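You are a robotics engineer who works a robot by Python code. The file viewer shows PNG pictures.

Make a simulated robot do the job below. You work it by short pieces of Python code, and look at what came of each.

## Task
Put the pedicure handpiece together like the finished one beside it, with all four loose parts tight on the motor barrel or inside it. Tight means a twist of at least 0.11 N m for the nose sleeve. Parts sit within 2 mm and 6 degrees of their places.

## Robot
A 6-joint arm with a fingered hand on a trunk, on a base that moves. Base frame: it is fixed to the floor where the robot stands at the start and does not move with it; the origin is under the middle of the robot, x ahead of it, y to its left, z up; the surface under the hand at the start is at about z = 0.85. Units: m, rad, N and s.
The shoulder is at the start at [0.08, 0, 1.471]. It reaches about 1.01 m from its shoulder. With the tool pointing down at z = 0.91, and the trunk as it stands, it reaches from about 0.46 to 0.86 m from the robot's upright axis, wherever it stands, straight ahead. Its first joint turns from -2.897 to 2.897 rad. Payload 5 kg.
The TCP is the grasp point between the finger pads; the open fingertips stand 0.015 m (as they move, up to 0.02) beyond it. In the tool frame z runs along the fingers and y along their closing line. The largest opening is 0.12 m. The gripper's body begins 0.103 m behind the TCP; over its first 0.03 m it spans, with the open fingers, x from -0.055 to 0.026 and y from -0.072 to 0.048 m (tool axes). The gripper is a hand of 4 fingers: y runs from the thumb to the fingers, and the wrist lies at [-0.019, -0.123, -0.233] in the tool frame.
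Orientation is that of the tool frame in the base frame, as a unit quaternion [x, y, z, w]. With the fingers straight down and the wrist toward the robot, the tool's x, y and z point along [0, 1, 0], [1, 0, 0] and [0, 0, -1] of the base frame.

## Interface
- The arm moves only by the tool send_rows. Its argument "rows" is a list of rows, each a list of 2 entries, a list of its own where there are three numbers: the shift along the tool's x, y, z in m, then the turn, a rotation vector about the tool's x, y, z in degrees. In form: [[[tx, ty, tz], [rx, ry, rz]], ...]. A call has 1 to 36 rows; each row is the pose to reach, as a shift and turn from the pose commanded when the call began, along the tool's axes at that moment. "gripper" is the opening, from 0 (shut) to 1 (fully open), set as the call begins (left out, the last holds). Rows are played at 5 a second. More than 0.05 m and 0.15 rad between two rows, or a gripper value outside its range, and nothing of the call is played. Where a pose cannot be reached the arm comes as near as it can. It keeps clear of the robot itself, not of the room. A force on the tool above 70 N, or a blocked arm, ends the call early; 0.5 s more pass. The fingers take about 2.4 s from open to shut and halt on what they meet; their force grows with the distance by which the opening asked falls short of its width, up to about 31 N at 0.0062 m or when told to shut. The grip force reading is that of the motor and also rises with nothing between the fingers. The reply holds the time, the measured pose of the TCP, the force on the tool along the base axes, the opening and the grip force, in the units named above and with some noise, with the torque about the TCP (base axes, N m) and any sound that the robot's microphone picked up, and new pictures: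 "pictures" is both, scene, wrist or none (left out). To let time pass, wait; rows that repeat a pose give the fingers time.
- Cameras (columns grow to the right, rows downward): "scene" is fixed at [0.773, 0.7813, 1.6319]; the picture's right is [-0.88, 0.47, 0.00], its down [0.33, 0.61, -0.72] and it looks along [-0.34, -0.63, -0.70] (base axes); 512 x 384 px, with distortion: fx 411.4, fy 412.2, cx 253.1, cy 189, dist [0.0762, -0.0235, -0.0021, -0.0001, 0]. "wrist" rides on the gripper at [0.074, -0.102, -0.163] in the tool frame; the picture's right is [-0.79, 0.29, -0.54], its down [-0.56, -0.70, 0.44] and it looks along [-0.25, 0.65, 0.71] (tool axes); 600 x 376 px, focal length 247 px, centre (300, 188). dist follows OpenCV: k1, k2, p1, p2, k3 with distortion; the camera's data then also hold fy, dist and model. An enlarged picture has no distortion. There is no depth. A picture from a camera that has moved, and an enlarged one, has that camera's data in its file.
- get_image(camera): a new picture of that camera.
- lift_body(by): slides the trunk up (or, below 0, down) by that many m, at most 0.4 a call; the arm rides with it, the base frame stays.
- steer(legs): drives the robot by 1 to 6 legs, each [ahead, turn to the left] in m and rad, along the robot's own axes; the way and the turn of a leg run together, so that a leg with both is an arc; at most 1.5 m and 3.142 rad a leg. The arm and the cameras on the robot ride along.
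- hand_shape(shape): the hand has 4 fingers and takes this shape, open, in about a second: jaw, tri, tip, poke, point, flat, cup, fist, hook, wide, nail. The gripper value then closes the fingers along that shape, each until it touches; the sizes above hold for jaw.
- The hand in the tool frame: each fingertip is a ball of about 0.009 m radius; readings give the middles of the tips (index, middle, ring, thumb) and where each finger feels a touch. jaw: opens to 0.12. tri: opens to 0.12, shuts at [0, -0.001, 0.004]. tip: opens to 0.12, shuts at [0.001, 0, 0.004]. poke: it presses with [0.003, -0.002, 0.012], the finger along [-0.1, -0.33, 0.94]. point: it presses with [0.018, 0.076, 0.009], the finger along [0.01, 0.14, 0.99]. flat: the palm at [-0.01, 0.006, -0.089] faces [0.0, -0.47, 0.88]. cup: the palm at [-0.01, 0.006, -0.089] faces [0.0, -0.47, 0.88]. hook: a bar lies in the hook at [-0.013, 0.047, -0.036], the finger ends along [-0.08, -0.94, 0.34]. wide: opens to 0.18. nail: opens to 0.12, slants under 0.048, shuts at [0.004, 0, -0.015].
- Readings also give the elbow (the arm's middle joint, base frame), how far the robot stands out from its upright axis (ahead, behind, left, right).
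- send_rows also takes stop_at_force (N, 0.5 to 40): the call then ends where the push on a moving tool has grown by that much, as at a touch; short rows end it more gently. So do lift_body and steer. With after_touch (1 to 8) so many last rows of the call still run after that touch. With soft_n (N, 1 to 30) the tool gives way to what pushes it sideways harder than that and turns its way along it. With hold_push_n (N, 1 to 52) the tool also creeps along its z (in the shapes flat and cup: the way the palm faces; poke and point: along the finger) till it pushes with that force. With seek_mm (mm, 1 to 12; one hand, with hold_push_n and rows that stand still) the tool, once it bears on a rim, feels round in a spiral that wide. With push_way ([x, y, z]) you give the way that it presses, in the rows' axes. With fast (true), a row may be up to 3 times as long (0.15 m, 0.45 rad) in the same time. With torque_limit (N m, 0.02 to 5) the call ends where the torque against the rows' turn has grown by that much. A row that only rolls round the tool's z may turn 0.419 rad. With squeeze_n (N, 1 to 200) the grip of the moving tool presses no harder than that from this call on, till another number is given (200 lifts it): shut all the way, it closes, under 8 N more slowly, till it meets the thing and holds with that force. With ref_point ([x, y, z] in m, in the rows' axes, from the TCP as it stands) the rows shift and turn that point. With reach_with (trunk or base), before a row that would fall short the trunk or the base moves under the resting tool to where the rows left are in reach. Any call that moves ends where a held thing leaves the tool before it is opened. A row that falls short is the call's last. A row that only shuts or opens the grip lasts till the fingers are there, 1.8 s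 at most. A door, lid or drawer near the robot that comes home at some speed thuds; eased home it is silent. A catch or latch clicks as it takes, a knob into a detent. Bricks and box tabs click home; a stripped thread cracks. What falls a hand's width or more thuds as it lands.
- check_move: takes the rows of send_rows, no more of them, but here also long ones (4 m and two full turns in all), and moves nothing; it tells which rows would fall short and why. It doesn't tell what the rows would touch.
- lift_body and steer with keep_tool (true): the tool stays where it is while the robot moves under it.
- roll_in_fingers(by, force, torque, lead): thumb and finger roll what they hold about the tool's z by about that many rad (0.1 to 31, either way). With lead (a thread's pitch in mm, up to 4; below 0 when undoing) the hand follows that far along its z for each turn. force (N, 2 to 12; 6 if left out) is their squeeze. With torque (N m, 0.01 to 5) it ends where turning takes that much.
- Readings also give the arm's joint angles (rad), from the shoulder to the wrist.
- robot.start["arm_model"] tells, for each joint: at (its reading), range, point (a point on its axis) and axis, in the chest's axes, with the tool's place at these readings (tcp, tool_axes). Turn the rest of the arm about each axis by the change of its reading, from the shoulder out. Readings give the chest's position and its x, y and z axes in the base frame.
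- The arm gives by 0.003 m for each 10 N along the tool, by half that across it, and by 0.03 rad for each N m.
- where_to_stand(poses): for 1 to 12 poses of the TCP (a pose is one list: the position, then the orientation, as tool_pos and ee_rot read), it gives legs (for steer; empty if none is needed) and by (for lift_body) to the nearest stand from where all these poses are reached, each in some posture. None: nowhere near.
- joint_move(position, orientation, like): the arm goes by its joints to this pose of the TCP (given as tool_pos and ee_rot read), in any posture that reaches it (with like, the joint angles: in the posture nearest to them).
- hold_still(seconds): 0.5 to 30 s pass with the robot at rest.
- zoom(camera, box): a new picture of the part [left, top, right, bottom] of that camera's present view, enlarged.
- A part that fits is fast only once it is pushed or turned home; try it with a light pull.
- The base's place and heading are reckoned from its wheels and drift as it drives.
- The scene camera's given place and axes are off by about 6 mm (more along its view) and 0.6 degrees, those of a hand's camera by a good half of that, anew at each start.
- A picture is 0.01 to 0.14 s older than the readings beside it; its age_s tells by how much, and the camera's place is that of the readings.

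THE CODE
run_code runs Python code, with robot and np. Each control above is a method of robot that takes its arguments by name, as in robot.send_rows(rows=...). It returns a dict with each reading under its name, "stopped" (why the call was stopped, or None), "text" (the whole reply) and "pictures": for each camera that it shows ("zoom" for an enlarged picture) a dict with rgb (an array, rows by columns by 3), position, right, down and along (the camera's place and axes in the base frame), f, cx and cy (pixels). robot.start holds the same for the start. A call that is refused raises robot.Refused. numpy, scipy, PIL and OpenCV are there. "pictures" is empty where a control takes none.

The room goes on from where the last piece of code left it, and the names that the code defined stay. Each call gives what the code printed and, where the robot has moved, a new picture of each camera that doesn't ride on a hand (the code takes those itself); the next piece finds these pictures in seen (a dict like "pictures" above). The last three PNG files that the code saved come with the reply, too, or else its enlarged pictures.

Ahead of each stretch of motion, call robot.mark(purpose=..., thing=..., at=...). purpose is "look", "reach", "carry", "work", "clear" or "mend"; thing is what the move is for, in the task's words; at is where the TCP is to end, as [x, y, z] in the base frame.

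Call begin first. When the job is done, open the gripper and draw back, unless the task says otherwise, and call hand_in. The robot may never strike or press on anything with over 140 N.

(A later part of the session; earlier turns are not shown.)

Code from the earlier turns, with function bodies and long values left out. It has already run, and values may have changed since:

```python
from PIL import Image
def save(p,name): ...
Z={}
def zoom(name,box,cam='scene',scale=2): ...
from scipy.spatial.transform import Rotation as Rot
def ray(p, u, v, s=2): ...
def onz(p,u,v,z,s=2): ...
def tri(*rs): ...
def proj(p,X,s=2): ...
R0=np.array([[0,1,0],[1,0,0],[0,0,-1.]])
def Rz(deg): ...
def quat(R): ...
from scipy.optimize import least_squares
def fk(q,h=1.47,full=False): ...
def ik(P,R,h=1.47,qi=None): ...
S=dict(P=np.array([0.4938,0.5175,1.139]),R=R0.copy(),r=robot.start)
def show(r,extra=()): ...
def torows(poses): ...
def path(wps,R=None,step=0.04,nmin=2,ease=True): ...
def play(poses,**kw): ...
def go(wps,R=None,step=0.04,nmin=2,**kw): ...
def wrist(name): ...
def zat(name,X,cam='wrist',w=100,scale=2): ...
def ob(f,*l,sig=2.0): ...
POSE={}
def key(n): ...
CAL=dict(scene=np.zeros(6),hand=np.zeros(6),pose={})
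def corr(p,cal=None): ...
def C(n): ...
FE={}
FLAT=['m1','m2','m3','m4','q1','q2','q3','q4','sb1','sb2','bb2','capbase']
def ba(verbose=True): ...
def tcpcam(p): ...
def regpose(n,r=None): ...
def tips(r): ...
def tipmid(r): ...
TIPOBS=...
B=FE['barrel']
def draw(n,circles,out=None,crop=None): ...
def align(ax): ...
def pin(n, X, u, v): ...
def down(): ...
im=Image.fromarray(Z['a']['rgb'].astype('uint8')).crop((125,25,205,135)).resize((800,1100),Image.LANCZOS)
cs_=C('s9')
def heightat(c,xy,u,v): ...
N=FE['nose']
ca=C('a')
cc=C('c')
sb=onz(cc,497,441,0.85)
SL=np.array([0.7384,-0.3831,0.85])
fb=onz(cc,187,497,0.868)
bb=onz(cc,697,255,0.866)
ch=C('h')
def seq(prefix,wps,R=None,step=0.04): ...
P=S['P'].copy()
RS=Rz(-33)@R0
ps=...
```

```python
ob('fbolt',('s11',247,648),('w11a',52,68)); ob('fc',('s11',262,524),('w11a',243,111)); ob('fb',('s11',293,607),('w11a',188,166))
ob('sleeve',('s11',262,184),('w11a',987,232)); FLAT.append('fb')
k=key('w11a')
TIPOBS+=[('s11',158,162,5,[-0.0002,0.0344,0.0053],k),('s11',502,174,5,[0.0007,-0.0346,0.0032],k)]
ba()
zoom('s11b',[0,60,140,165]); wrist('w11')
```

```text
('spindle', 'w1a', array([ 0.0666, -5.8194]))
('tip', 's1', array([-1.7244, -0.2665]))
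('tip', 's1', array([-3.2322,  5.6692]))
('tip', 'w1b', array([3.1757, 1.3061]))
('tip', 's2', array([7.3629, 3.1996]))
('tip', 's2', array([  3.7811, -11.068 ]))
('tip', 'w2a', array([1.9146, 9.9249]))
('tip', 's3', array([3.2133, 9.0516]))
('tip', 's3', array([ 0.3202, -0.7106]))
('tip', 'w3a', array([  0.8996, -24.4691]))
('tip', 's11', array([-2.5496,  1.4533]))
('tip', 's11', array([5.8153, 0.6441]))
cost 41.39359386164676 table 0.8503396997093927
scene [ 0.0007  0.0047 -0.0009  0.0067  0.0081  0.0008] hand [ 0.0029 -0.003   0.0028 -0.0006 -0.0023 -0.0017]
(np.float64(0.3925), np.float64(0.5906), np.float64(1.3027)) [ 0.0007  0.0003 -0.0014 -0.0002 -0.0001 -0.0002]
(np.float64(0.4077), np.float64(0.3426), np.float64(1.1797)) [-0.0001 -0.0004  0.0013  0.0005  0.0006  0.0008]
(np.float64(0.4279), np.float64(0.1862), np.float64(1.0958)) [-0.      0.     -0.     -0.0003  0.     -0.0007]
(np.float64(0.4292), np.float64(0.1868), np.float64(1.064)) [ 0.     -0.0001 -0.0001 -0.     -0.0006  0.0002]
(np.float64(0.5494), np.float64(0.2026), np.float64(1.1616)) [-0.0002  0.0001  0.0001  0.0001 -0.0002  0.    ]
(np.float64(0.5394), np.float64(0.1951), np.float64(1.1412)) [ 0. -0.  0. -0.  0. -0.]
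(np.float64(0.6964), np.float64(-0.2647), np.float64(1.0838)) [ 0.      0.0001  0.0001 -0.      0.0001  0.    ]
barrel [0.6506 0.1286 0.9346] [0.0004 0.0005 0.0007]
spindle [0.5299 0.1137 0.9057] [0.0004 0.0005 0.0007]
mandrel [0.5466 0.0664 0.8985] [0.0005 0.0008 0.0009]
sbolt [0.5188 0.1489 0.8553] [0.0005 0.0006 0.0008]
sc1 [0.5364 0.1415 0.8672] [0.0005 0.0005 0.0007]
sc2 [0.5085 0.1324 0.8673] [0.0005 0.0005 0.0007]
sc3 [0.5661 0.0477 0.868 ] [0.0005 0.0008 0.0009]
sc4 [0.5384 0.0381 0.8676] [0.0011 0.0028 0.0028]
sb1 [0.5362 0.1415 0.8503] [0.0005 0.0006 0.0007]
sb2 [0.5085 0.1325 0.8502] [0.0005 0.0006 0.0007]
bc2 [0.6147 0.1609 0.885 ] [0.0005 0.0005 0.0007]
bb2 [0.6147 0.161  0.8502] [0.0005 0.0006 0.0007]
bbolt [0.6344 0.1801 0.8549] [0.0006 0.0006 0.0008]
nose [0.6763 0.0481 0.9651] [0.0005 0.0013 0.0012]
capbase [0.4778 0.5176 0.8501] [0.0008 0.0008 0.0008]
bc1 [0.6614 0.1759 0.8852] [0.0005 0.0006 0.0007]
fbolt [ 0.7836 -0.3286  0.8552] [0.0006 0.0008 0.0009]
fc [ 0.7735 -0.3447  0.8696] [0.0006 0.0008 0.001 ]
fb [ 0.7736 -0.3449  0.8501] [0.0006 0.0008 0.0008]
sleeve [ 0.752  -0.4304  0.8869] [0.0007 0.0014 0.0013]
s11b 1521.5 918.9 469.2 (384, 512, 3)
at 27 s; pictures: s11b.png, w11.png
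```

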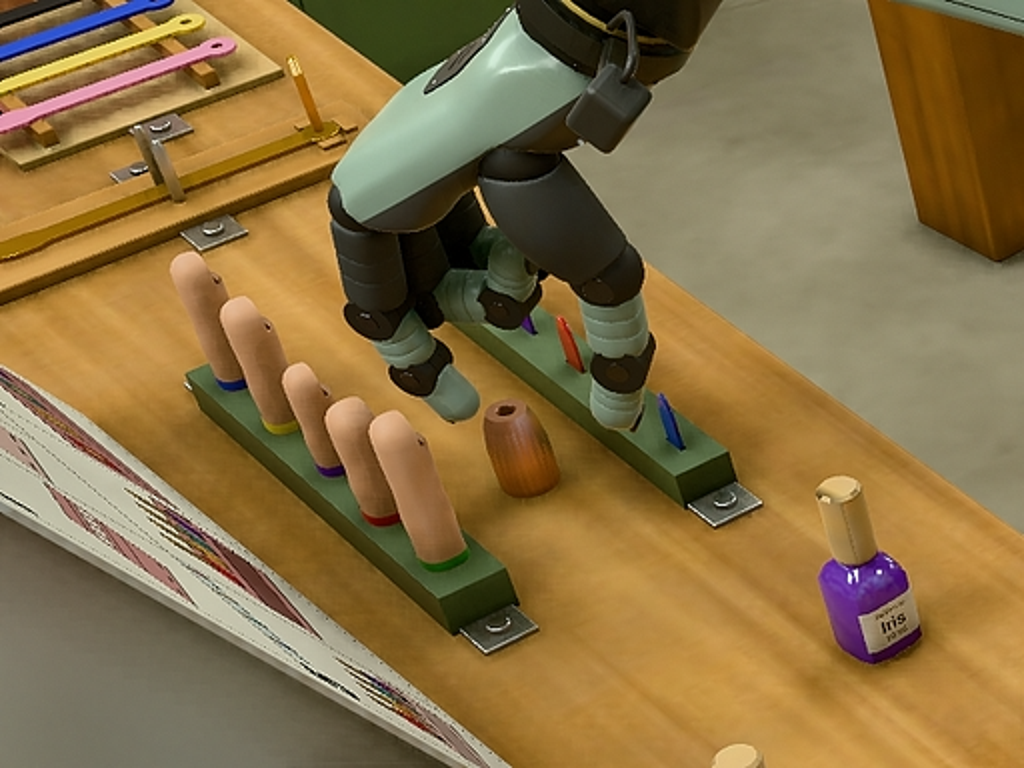

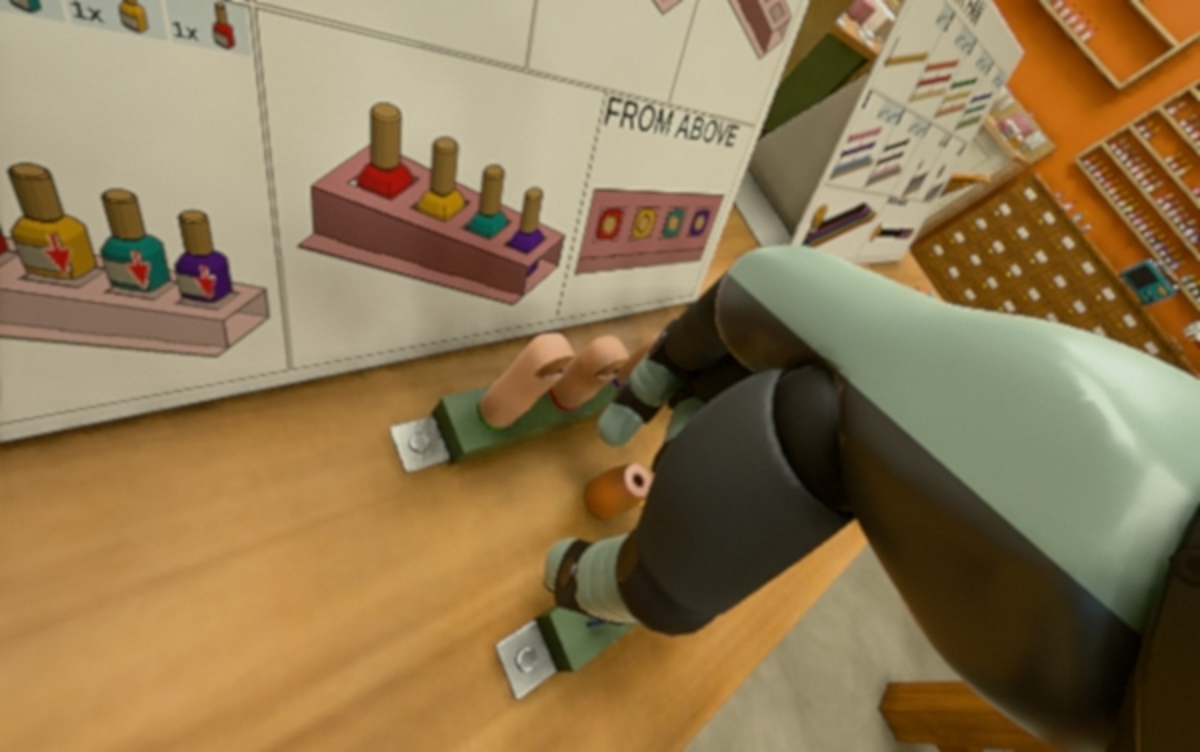

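```python
SL=np.array([0.752,-0.4304,0.85]); nn=np.array([0.954,0.30,0]); uu=np.array([0.30,-0.954,0])
for a,b in (((392,435),(552,353)),((349,420),(608,353))):
    X,e=tri(ray(C('s11b'),*a),ray(C('w11'),*b)); print(X,e,(X-SL)@nn,(X-SL)@uu)
for (u,v) in ((299,378),(238,314),(189,268)):
    o,d=ray(C('s11b'),u,v); t=(0.058-(o-SL)@nn)/(d@nn); X=o+t*d; print(X,(X-SL)@uu)
Pt,Rt_=POSE[key('w11a')]
for nm,(u,v,x) in dict(pip=(362,320,0.017),dip=(412,381,0.013),mcp=(345,205,0.022),tip=(453,396,0.0)).items():
    o,d=ray(C('s11b'),u,v); o=Rt_.T@(o-Pt); d=Rt_.T@d; print(nm,o+d*(x-o[0])/d[0])
for h in (1.374,1.33):
  for yaw in (-45,-52,-60):
    for z in (0.866,0.96):
        q,e=ik(np.array([0.752,-0.4304,z]),Rz(yaw)@R0,h,S['r']['joint angles']); print(h,yaw,z,q,round(e,4))
ps=path([[0.75,-0.425,0.92],[0.752,-0.4304,0.866]],R=Rz(-54)@R0)
print(robot.check_move(rows=torows(ps))['text'])
```

```text
[ 0.7959 -0.3626  0.9304] [np.float64(9.440005604294038e-05), np.float64(9.440005604281765e-05)] 0.06220798583833768 -0.05152654235379313
[ 0.8097 -0.405   0.9159] [np.float64(0.0003275884394916904), np.float64(0.00032758843949151737)] 0.06268001007194174 -0.006967864563207934
[ 0.8239 -0.4658  0.9049] 0.05539663048264777
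[ 0.8387 -0.5126  0.9141] 0.10445519878351461
[ 0.8518 -0.5546  0.9175] 0.14839426294138838
pip [ 0.017   0.0497 -0.0434]
dip [ 0.013   0.0414 -0.0128]
mcp [ 0.022   0.0351 -0.0983]
tip [0.     0.0349 0.0027]
1.374 -45 0.866 [ 0.5584  0.8606  0.      0.7093 -0.1684 -0.9433  0.2816] 0.0
1.374 -45 0.96 [ 0.5584  0.8683  0.      0.9697 -0.1456 -1.2082  0.2341] 0.0
1.374 -52 0.866 [ 0.5361  0.8717  0.      0.6872 -0.2694 -0.964   0.4575] 0.0
1.374 -52 0.96 [ 0.5361  0.8759  0.      0.9545 -0.2344 -1.2271  0.3817] 0.0
1.374 -60 0.866 [ 0.5116  0.8999  0.      0.6306 -0.3766 -0.9893  0.6562] 0.0
1.374 -60 0.96 [ 0.5116  0.8944  0.      0.9174 -0.3295 -1.2536  0.5486] 0.0
1.33 -45 0.866 [ 0.5584  0.8516  0.      0.8559 -0.1545 -1.0792  0.2555] 0.0
1.33 -45 0.96 [ 0.5584  0.8988  0.      1.0397 -0.141  -1.3077  0.2191] 0.0
1.33 -52 0.866 [ 0.5361  0.8604  0.      0.8384 -0.248  -1.0994  0.4158] 0.0
1.33 -52 0.96 [ 0.5361  0.9057  0.      1.0255 -0.2274 -1.3253  0.3576] 0.0
1.33 -60 0.866 [ 0.5116  0.8821  0.      0.7953 -0.3473 -1.1268  0.5966] 0.0
1.33 -60 0.96 [ 0.5116  0.9226  0.      0.9912 -0.3205 -1.3502  0.5149] 0.0
every row is in reach
fingertips at the last pose, as now bent (base frame): [[0.773, -0.458, 0.857], [0.741, -0.433, 0.918], [0.721, -0.443, 0.927], [0.733, -0.403, 0.859]]
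at 27 s; pictures: scene
```

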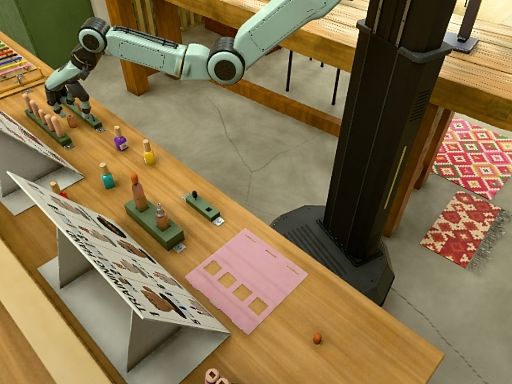

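```python
robot.mark(purpose='reach',thing='nose sleeve',at=[0.752,-0.4304,0.867])
RS=Rz(-55)@R0
p1=path([[0.746,-0.41,0.925],[0.7515,-0.431,0.912]],R=RS,step=0.02)
ps=p1+[(np.array([0.7515,-0.431,z]),RS) for z in (0.901,0.889,0.879,0.873,0.870)]
r=play(ps,stop_at_force=6)
print(tipmid(r))
zat('w12a',SL+[0,0,0.02],w=140); regpose('w12a'); print(POSE[key('w12a')][0])
zat('s12',SL+[0,0,0.03],cam='scene',w=64)
```

```text
t 31.1 pos [0.7516, -0.4305, 0.8662] cmd [ 0.7515 -0.431   0.87  ] rot [  0.0842   0.0842 -54.9776] F [0.3, -0.2, 1.8] T [-0.03, -0.04, -0.01] open 0.0493 gf 0.0 stopped None
    fingertips: [[-0.0002, 0.0344, 0.0053], [-0.0114, -0.0058, -0.0558], [-0.0327, -0.009, -0.0654], [0.0007, -0.0346, 0.0032]]
    touch: [[0.0043, 0.0369, 0.0156], -, -, -]
    joints allow a turn about the tool's z of: [0.349, -0.698]
[ 0.7517 -0.4303  0.862 ]
w12a 1056.2 287.2 -29.9 (376, 600, 3)
[ 0.752  -0.4302  0.8644]
s12 3320.0 1646.6 722.2 (384, 512, 3)
at 31 s; pictures: scene, w12a.png, s12.png
```

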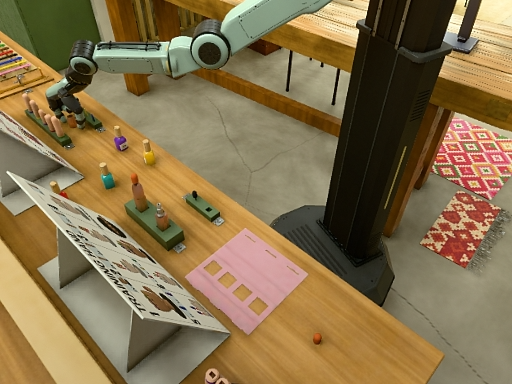

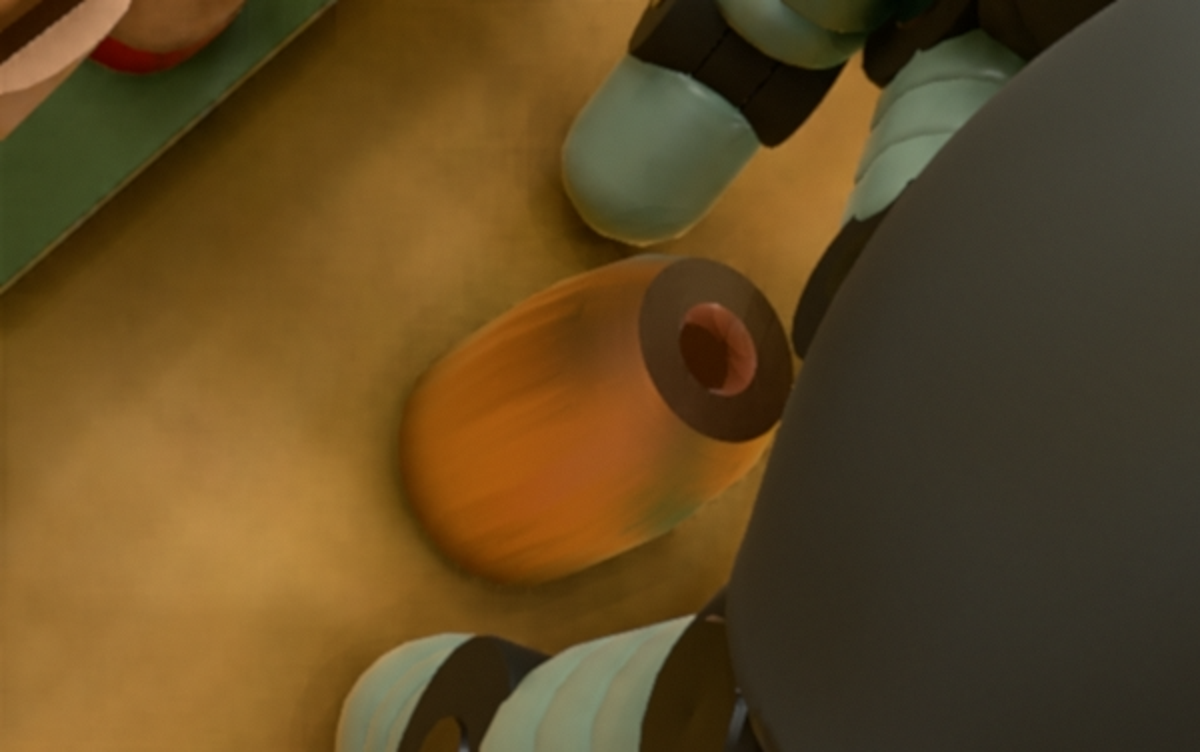

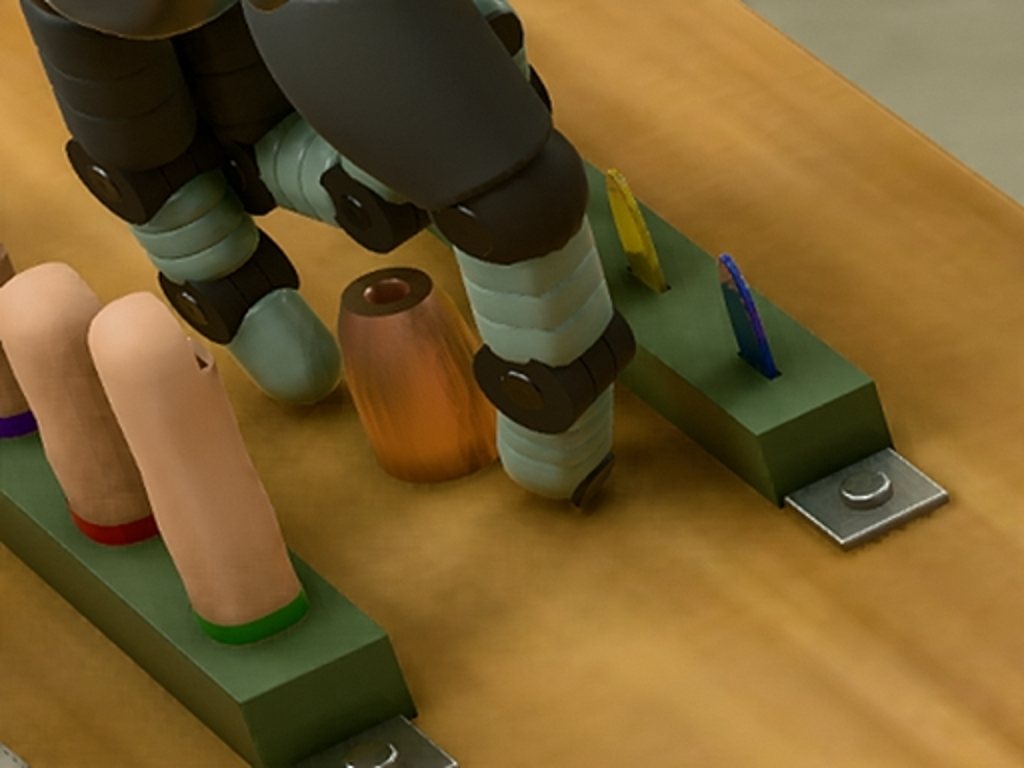

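```python
ob('sleeve',('w12a',717,350),('s12',386,291))
k=key('w12a')
TIPOBS+=[('s12',293,357,5,[-0.0002,0.0344,0.0053],k),('w12a',640,165,5,[-0.0002,0.0344,0.0053],k)]
ba(False); Pt,Rt_=POSE[k]; Pt=Pt+CAL['pose'][k][3:]; print(FE['sleeve'],Pt,Rt_.T@(FE['sleeve']-Pt))
X,e=tri(ray(C('s12'),293,357),ray(C('w12a'),640,165)); print(Rt_.T@(X-Pt),e)
o,d=ray(C('s12'),553,450); X2=o+d*(0.862-o[2])/d[2]; print(Rt_.T@(X2-Pt))
T=FE['sleeve']
draw('w12a',[(T,0.0075,[0,0,1]),(T*[1,1,0]+[0,0,0.8502],0.013,[0,0,1]),(T*[1,1,0]+[0,0,0.862],0.013,[0,0,1]),(T*[1,1,0]+[0,0,0.870],0.013,[0,0,1])],crop=[350,200,850,620])
```

```text
[ 0.7517 -0.4304  0.8869] [ 0.7522 -0.4303  0.8645] [-0.0004 -0.0002 -0.0223]
[0.002  0.031  0.0014] [np.float64(0.00013844359873498385), np.float64(0.00013844359873500507)]
[ 0.0015 -0.0354  0.0025]
at 31 s; pictures: w12a_o.png
```

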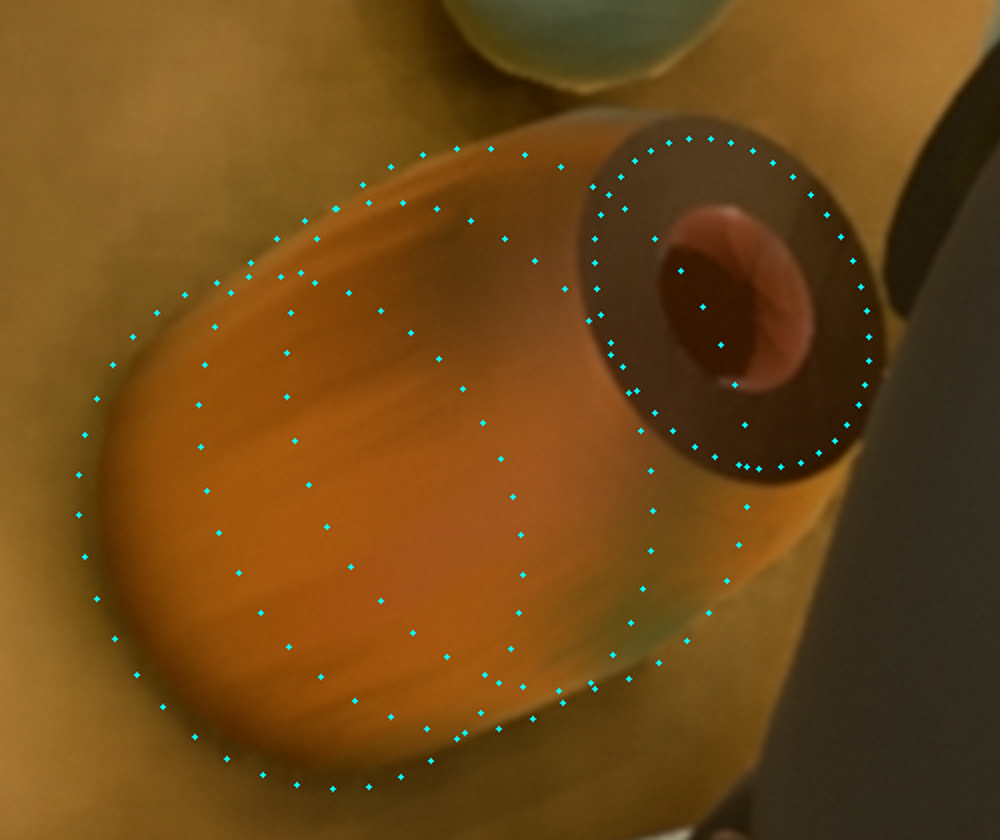

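```python
P=S['P']+[0,0,0.003]+RS@np.array([-0.0007,0,0])
r=play([(P,RS)]*3,gripper=0,squeeze_n=15)
print(tipmid(r))
zat('w13a',SL+[0,0,0.02],w=140); regpose('w13a'); print(POSE[key('w13a')][0])
zat('s13',SL+[0,0,0.03],cam='scene',w=64)
```

```text
t 32.2 pos [0.7533, -0.4327, 0.868] cmd [ 0.7509 -0.4314  0.873 ] rot [  0.0842   0.0842 -54.9776] F [0.0, 0.0, -0.1] T [-0.01, -0.01, 0.0] open 0.0303 gf 0.0 stopped None
    mean force: [-0.12, -0.04, 0.09]
    fingertips: [[0.0012, 0.0245, 0.0046], [-0.0114, -0.0058, -0.0558], [-0.0327, -0.009, -0.0654], [-0.0006, -0.0236, 0.0035]]
    joints allow a turn about the tool's z of: [0.349, -0.698]
[ 0.7538 -0.4329  0.8639]
w13a 1056.2 300.0 -29.9 (376, 600, 3)
[ 0.7515 -0.4312  0.8662]
s13 3320.0 1646.6 722.2 (384, 512, 3)
at 32 s; pictures: scene, w13a.png, s13.png
```

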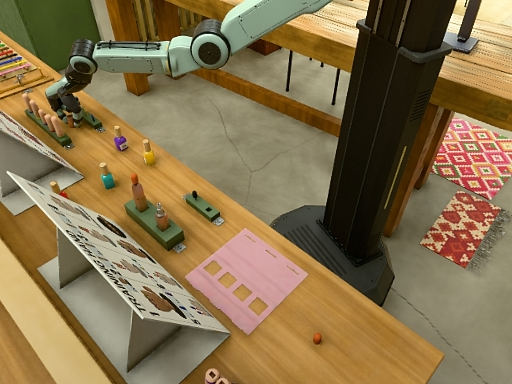

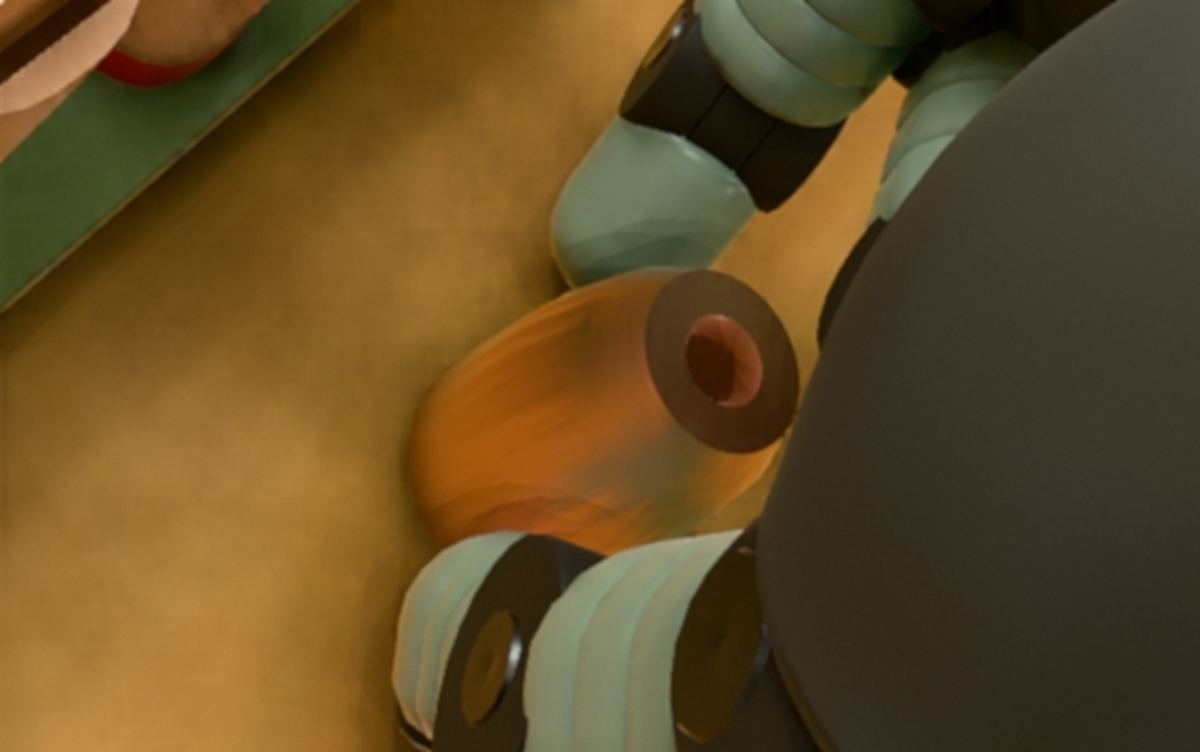

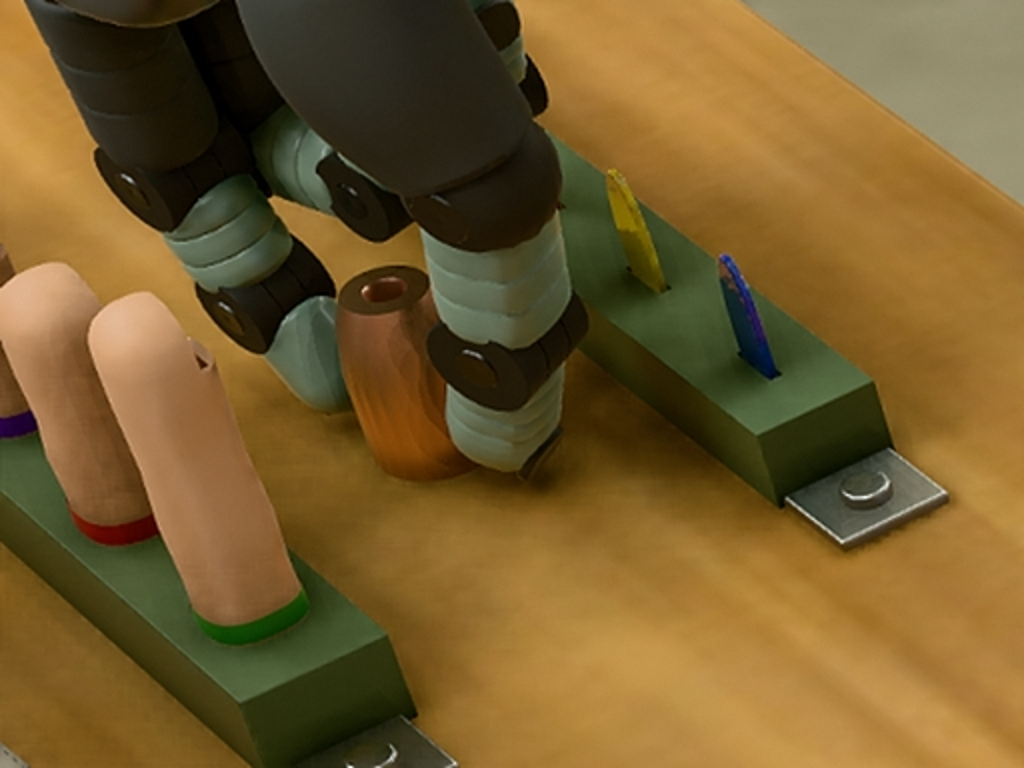

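```python
r=play([(S['P'],S['R'])],gripper=0,squeeze_n=15)
if r['gripper_force']>10 and r['opening']>0.015:
    robot.mark(purpose='carry',thing='nose sleeve',at=[0.651,0.128,0.95])
    P=S['P'].copy()
    pre=[(P+[0,0,z],S['R']) for z in (0.004,0.014,0.032,0.056,0.083)]
    ps=seq(pre,[[0.742,-0.40,0.99],[0.69,-0.2,1.03],[0.645,0.02,1.045],[0.649,0.105,1.03],[0.652,0.128,0.995]],R=R0,step=0.042)
    print(len(ps)); r=play(ps)
    B=FE['barrel']
    zat('w14a',B+[0,0,0.04],w=150); regpose('w14a'); print(POSE[key('w14a')][0])
    zat('s14',B+[0,0,0.04],cam='scene',w=64)
```

```text
t 33.1 pos [0.7533, -0.4327, 0.8681] cmd [ 0.7509 -0.4314  0.873 ] rot [  0.       0.1685 -55.0868] F [-0.3, -0.4, -0.2] T [-0.02, 0.01, 0.0] open 0.0187 gf 14.6 stopped None
    mean force: [-0.2, -0.4, 0.02]
    fingertips: [[0.0005, 0.0173, 0.0048], [-0.0104, -0.0044, -0.0601], [-0.0327, -0.0084, -0.0697], [-0.0001, -0.0183, 0.0028]]
    touch: [[0.0018, 0.0126, 0.0055], -, -, [0.0001, -0.0109, 0.0033]]
    joints allow a turn about the tool's z of: [0.349, -0.698]
24
t 38.4 pos [0.6525, 0.1275, 0.9886] cmd [0.652 0.128 0.995] rot [-0.081   0.2431  0.    ] F [0.0, 0.8, -0.1] T [0.0, -0.01, 0.0] open 0.0169 gf 15.2 stopped None
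    fingertips: [[0.0005, 0.0173, 0.0048], [-0.0105, -0.0029, -0.0691], [-0.0327, -0.0047, -0.0781], [-0.0001, -0.0183, 0.0028]]
    touch: [[0.0013, 0.0123, 0.0049], -, -, [0.0007, -0.0123, 0.0038]]
    joints allow a turn about the tool's z of: [0.873, -1.571]
w14a 988.8 344.0 -44.0 (376, 600, 3)
[0.6516 0.1276 0.9877]
s14 3303.1 975.8 79.8 (384, 512, 3)
at 38 s; pictures: scene, w14a.png, s14.png
```

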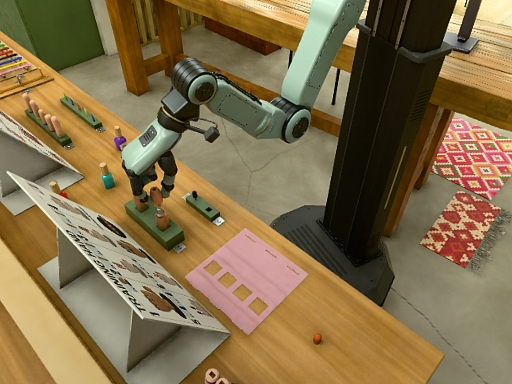

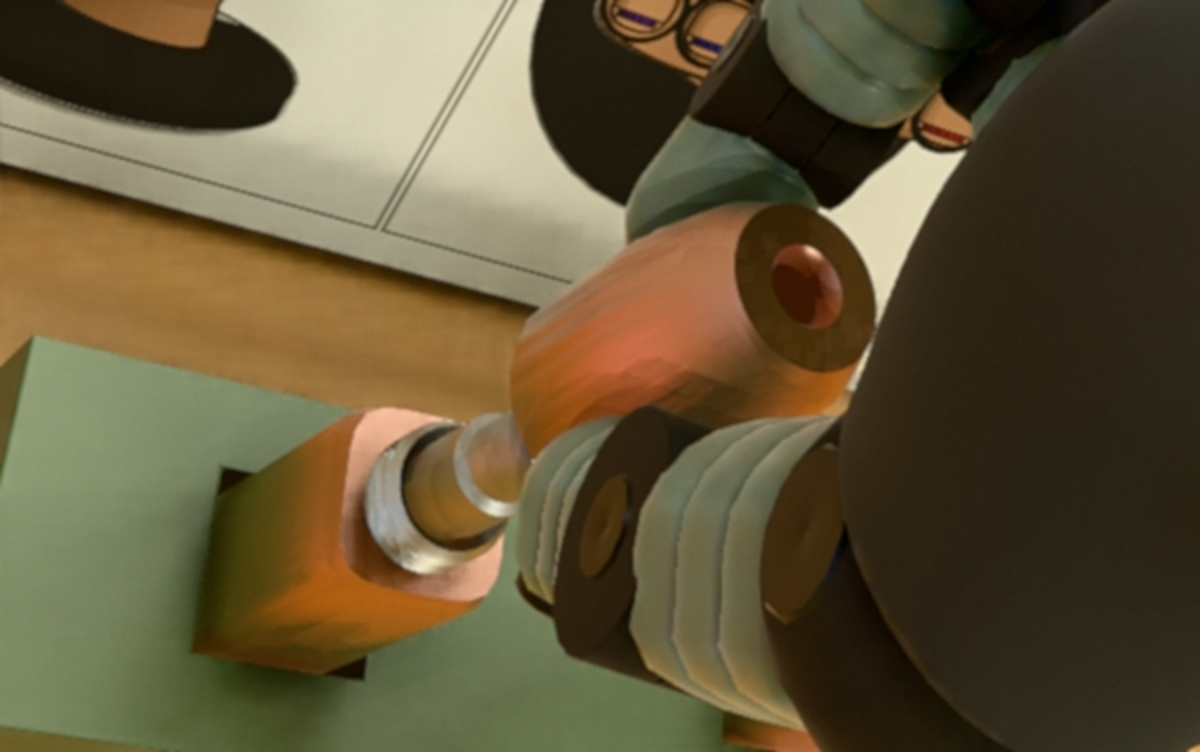

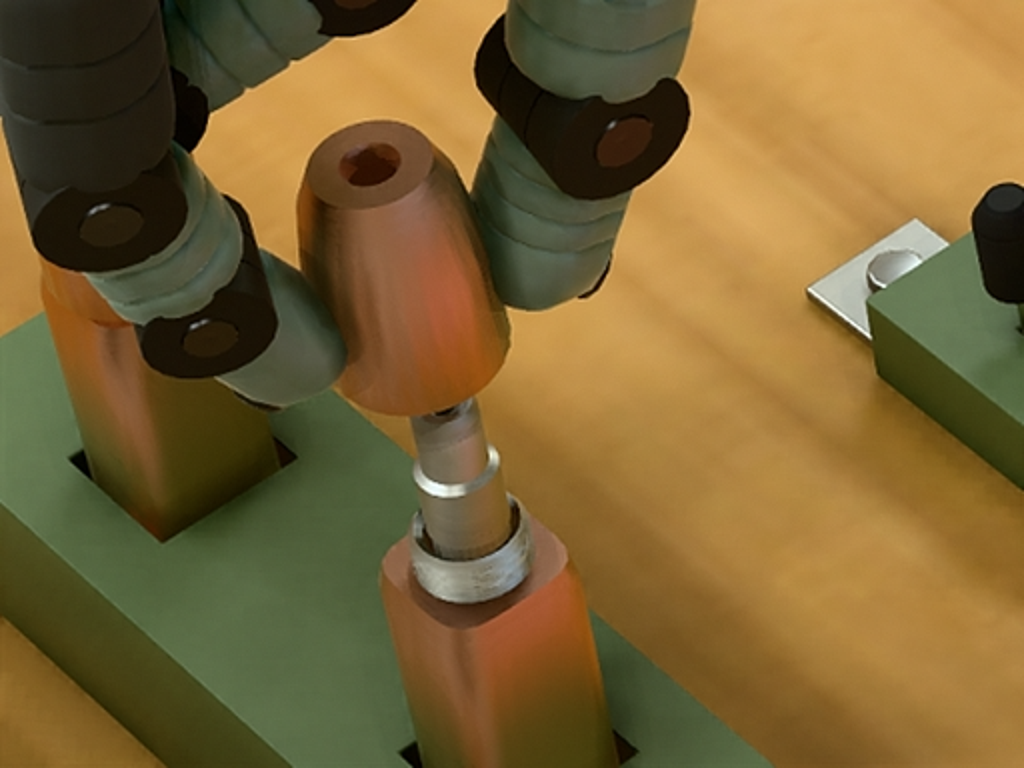

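```python
S['P'][2]-=0.0058
ob('bc1',('w14a',34,336)); ob('barrel',('w14a',447,488),sig=3)
ba(False); B=FE['barrel']; print(B,CAL['pose'][key('w14a')])
cw=C('w14a'); cs_=C('s14')
top=tri(ray(cs_,370,164),ray(cw,806,286)); print(top)
bot=tri(ray(cs_,423,349),ray(cw,606,386)); print(bot)
ax=top[0]-bot[0]; print(ax,np.degrees(ax[:2]/ax[2]))
t=top[0]
cs=[(t,0.0083,ax),(bot[0],0.0122,ax),(B,0.0063,[0,0,1])]
draw('s14',cs,crop=[250,80,650,620]);draw('w14a',cs,crop=[340,180,900,600])
```

```text
[0.6506 0.1284 0.9345] [ 0.0003  0.0001  0.0001 -0.      0.0004  0.0001]
(array([0.653 , 0.1282, 1.0074]), [np.float64(0.00024553694748389996), np.float64(0.0002455369474840006)])
(array([0.6519, 0.1298, 0.9728]), [np.float64(0.0003207627984799615), np.float64(0.00032076279847993255)])
[ 0.0011 -0.0016  0.0346] [ 1.8587 -2.6995]
at 38 s; pictures: s14_o.png, w14a_o.png
```

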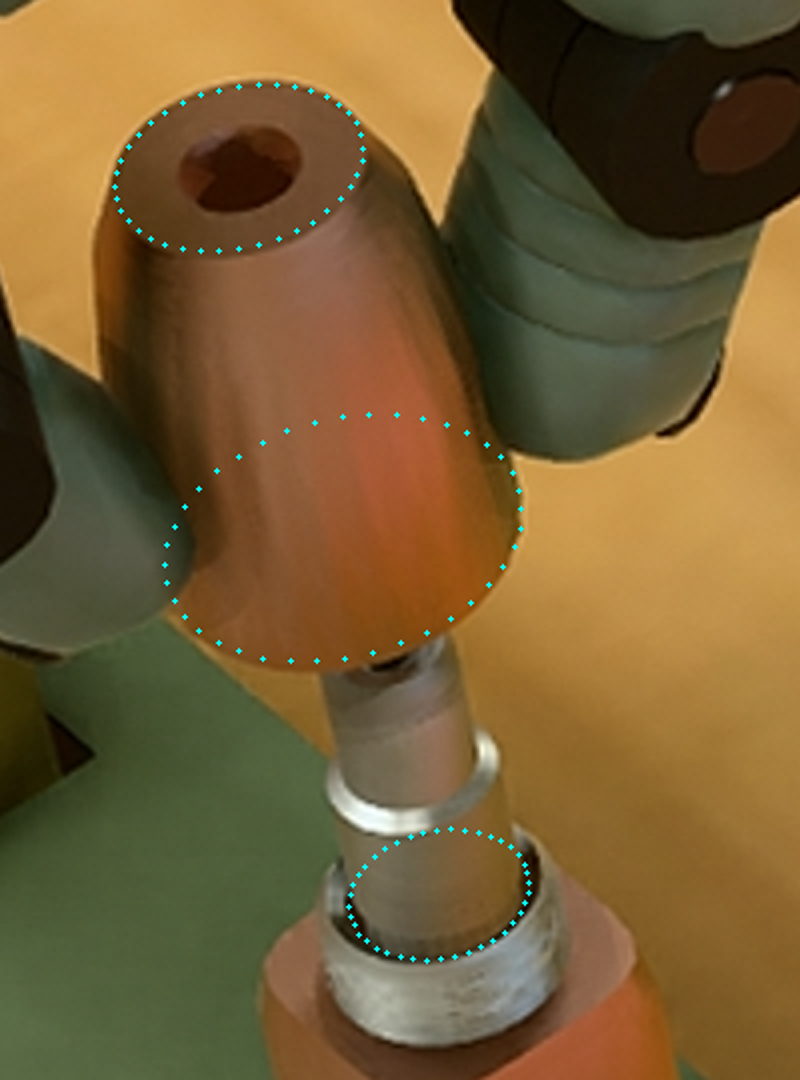

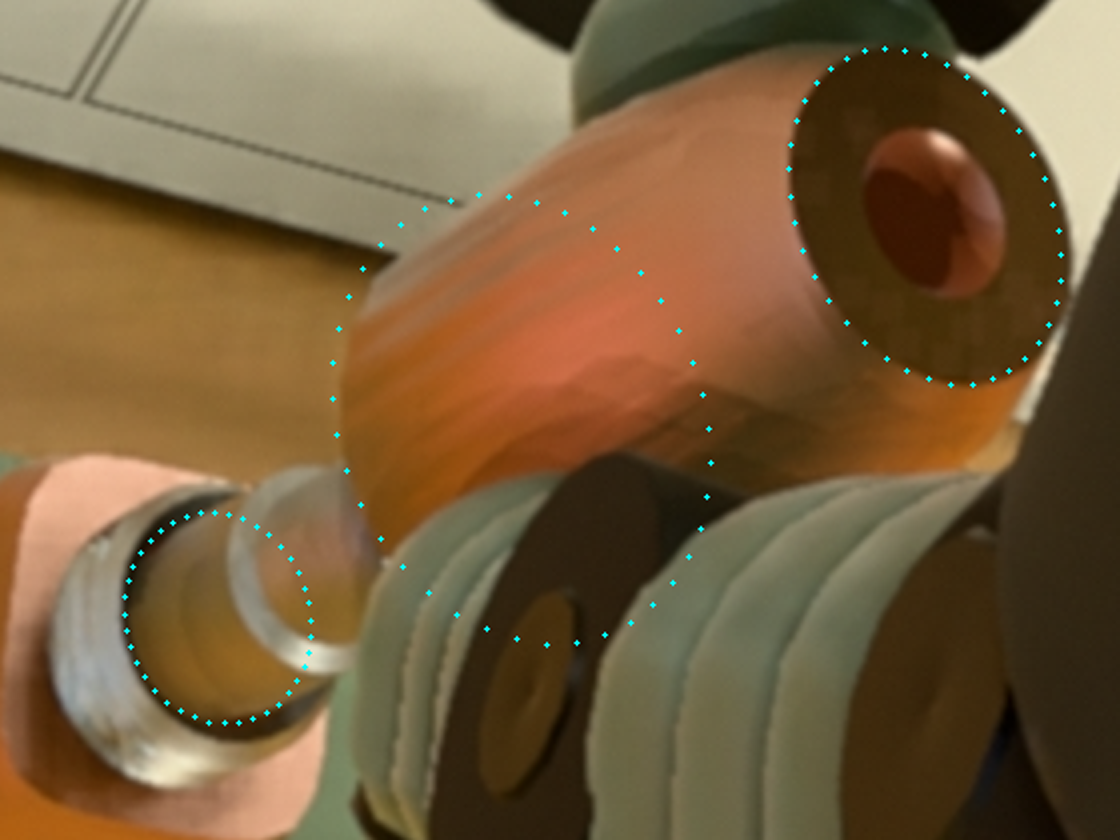

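```python
def circ(ctr,rad,ax,n=180):
    ax=np.array(ax,float)/np.linalg.norm(ax);e1=np.cross(ax,[1,0,0.]);e1/=np.linalg.norm(e1);e2=np.cross(ax,e1)
    a=np.linspace(0,2*np.pi,n,endpoint=False)[:,None]; return ctr+rad*(np.cos(a)*e1+np.sin(a)*e2)
def circres(c,pts,ctr,rad,ax):
    ax=np.array(ax,float)/np.linalg.norm(ax); out=[]
    for u,v in pts:
        o,d=ray(c,u,v); X=o+d*((ctr-o)@ax)/(d@ax); out.append(np.linalg.norm(X-ctr)-rad)
    return out
ps_=[(511,332),(506,358),(490,385),(465,404),(430,414),(400,416),(370,409),(345,394)]
pw_=[(524,325),(514,352),(511,380),(513,410),(522,438),(531,455)]
def f(x):
    ax=t-x[:3]; return np.r_[circres(cs_,ps_,x[:3],x[3],ax),circres(cw,pw_,x[:3],x[3],ax),(np.linalg.norm(ax)-0.0365)*0.5]*1e3
s=least_squares(f,np.r_[bot[0],0.012],x_scale=1e-3); print(s.x,s.fun); bt=s.x[:3]; ax=t-bt; print(np.degrees(ax[:2]/ax[2]),np.linalg.norm(ax))
```

```text
[0.6519 0.128  0.9705 0.0121] [ 0.4416  0.1648  0.5171  0.6971  0.2295  0.0815 -0.1909 -0.1278  0.1867 -0.1832 -0.4382 -0.4288 -0.4671 -0.4822  0.2466]
[1.8269 0.3548] 0.03699328271024002
at 38 s; pictures: none, as the robot has not moved
```

```python
Pt=POSE[key('w14a')][0]+CAL['pose'][key('w14a')][3:]
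Ra=align(ax); Rn=Ra@S['R']
newP=np.r_[B[:2],bt[2]]-Ra@(bt-Pt); d=newP-Pt; print(d)
P=S['P']+d
ps=[(S['P']+d*0.6+[0,0,-0.002],Rot.from_rotvec(Rot.from_matrix(Ra).as_rotvec()*0.6).as_matrix()@S['R'])]+[(P+[0,0,-z],Rn) for z in np.r_[np.arange(0.006,0.0311,0.005),np.arange(0.034,0.0461,0.003)]]
r=play(ps,stop_at_force=4)
zat('w15a',B+[0,0,0.01],w=140); print(tcpcam(Z['w15a'])[0])
zat('s15',B+[0,0,0.015],cam='scene',w=64)
```

```text
[-0.0018  0.0003 -0.    ]
t 41.5 pos [0.6512, 0.1286, 0.949] cmd [0.6512 0.1286 0.949 ] rot [ 0.4052 -1.8638 -0.1621] F [-0.1, -0.4, 1.6] T [0.02, 0.0, -0.02] open 0.0168 gf 14.8 stopped stopped in row 12: the force on the tool changed by as much as was asked; the commanded pose now lies on the row's line, as far along as the tool got
    fingertips: [[0.0005, 0.0173, 0.0048], [-0.0105, -0.0029, -0.0691], [-0.0327, -0.0047, -0.0781], [-0.0001, -0.0183, 0.0028]]
    touch: [[0.001, 0.012, 0.005], -, -, [0.0015, -0.0104, 0.0047]]
    joints allow a turn about the tool's z of: [1.222, -1.745]
    stopped in row 12: the force on the tool changed by as much as was asked; the commanded pose now lies on the row's line, as far along as the tool got
w15a 1056.2 317.1 -38.5 (376, 600, 3)
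[0.6504 0.1275 0.9467]
s15 3303.1 959.9 15.5 (384, 512, 3)
at 42 s; pictures: scene, w15a.png, s15.png
```

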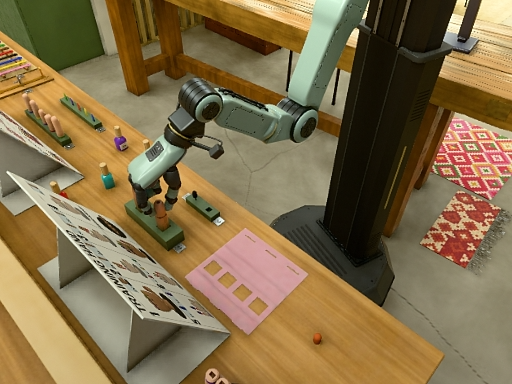

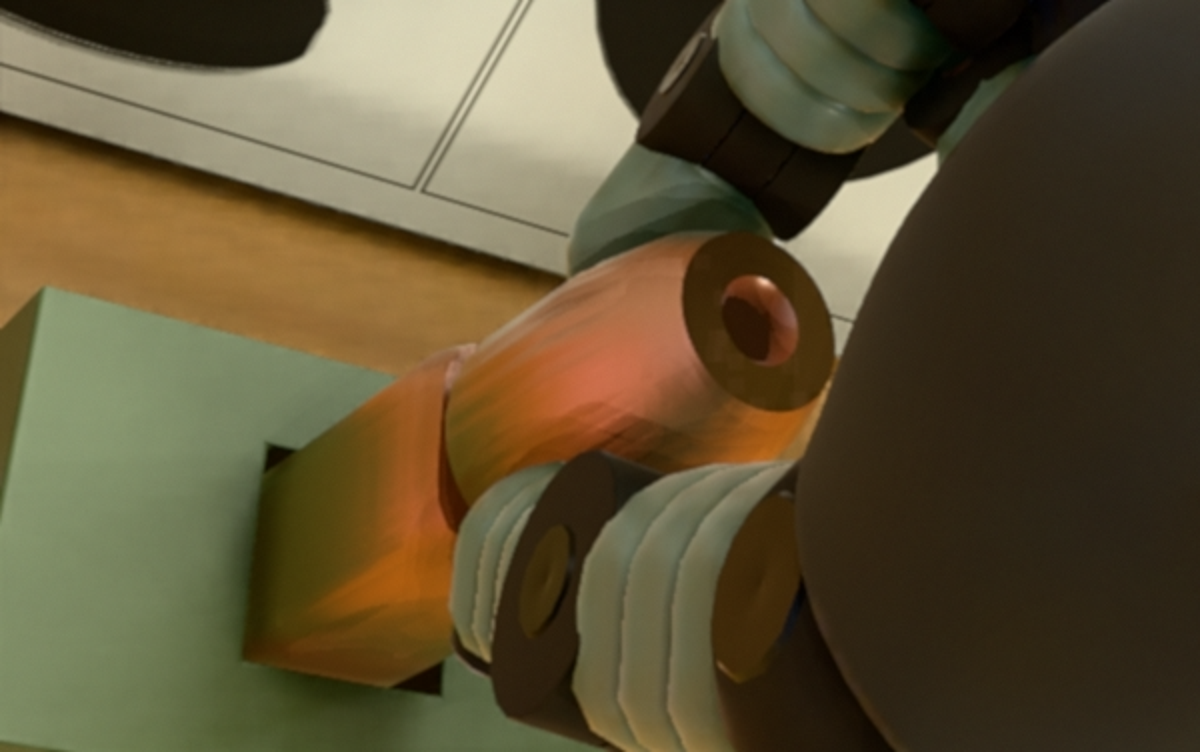

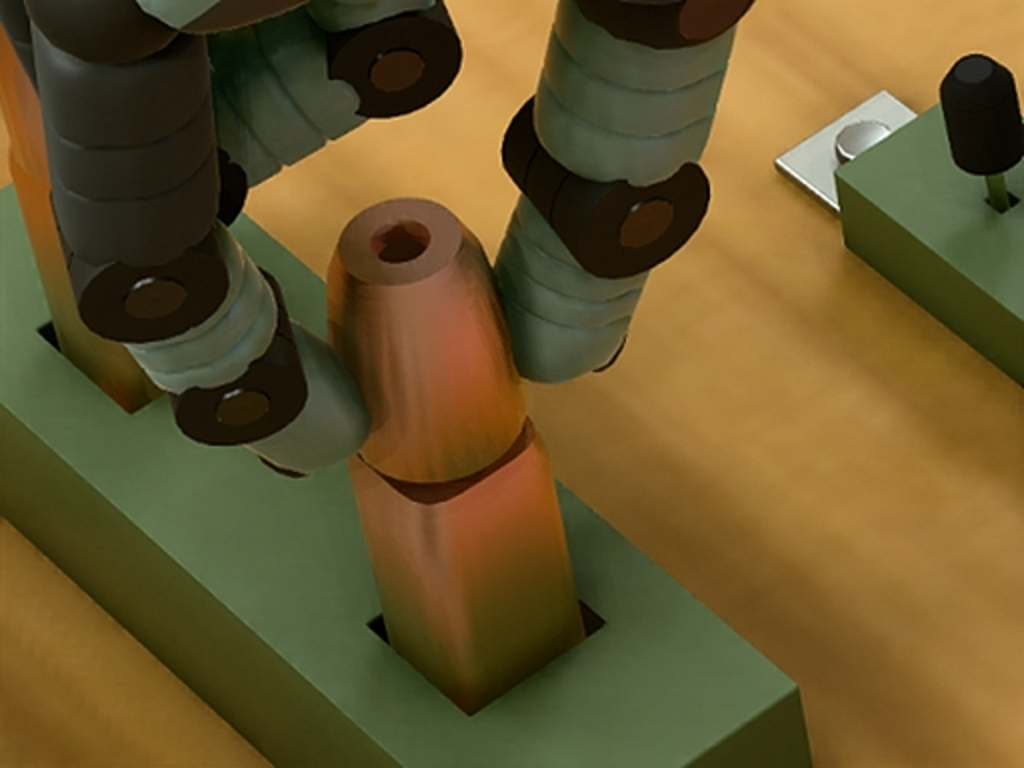

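```python
print(heightat(C('s15'),B[:2],400,241))
robot.mark(purpose='work',thing='nose sleeve',at=[0.651,0.128,0.946])
r=robot.roll_in_fingers(by=19,force=8,torque=0.15,lead=0.8); S['P']=np.array(r['tool_pos']); show(r)
zat('w16a',B+[0,0,0.01],w=140); print(tcpcam(Z['w16a'])[0])
zat('s16',B+[0,0,0.015],cam='scene',w=64)
```

```text
[0.6509 0.1283 0.9666]
t 110.0 pos [0.6476, 0.1208, 0.9469] cmd [0.6476 0.1208 0.9469] rot [  1.338   -2.007  -50.0071] F [0.7, 0.4, -0.4] T [0.0, 0.0, -0.02] open 0.0317 gf 0.0 stopped None
    mean force: [-1.75, -0.75, -0.15]
    fingertips: [[0.0002, 0.0239, 0.0051], [-0.0107, -0.0048, -0.0557], [-0.0329, -0.0075, -0.0648], [-0.0007, -0.0262, 0.0039]]
    fingers rolled: 18.588
    strokes: 22
w16a 1056.2 342.7 -38.5 (376, 600, 3)
[0.6476 0.1218 0.9454]
s16 3303.1 959.9 15.5 (384, 512, 3)
at 110 s; pictures: scene, w16a.png, s16.png
```

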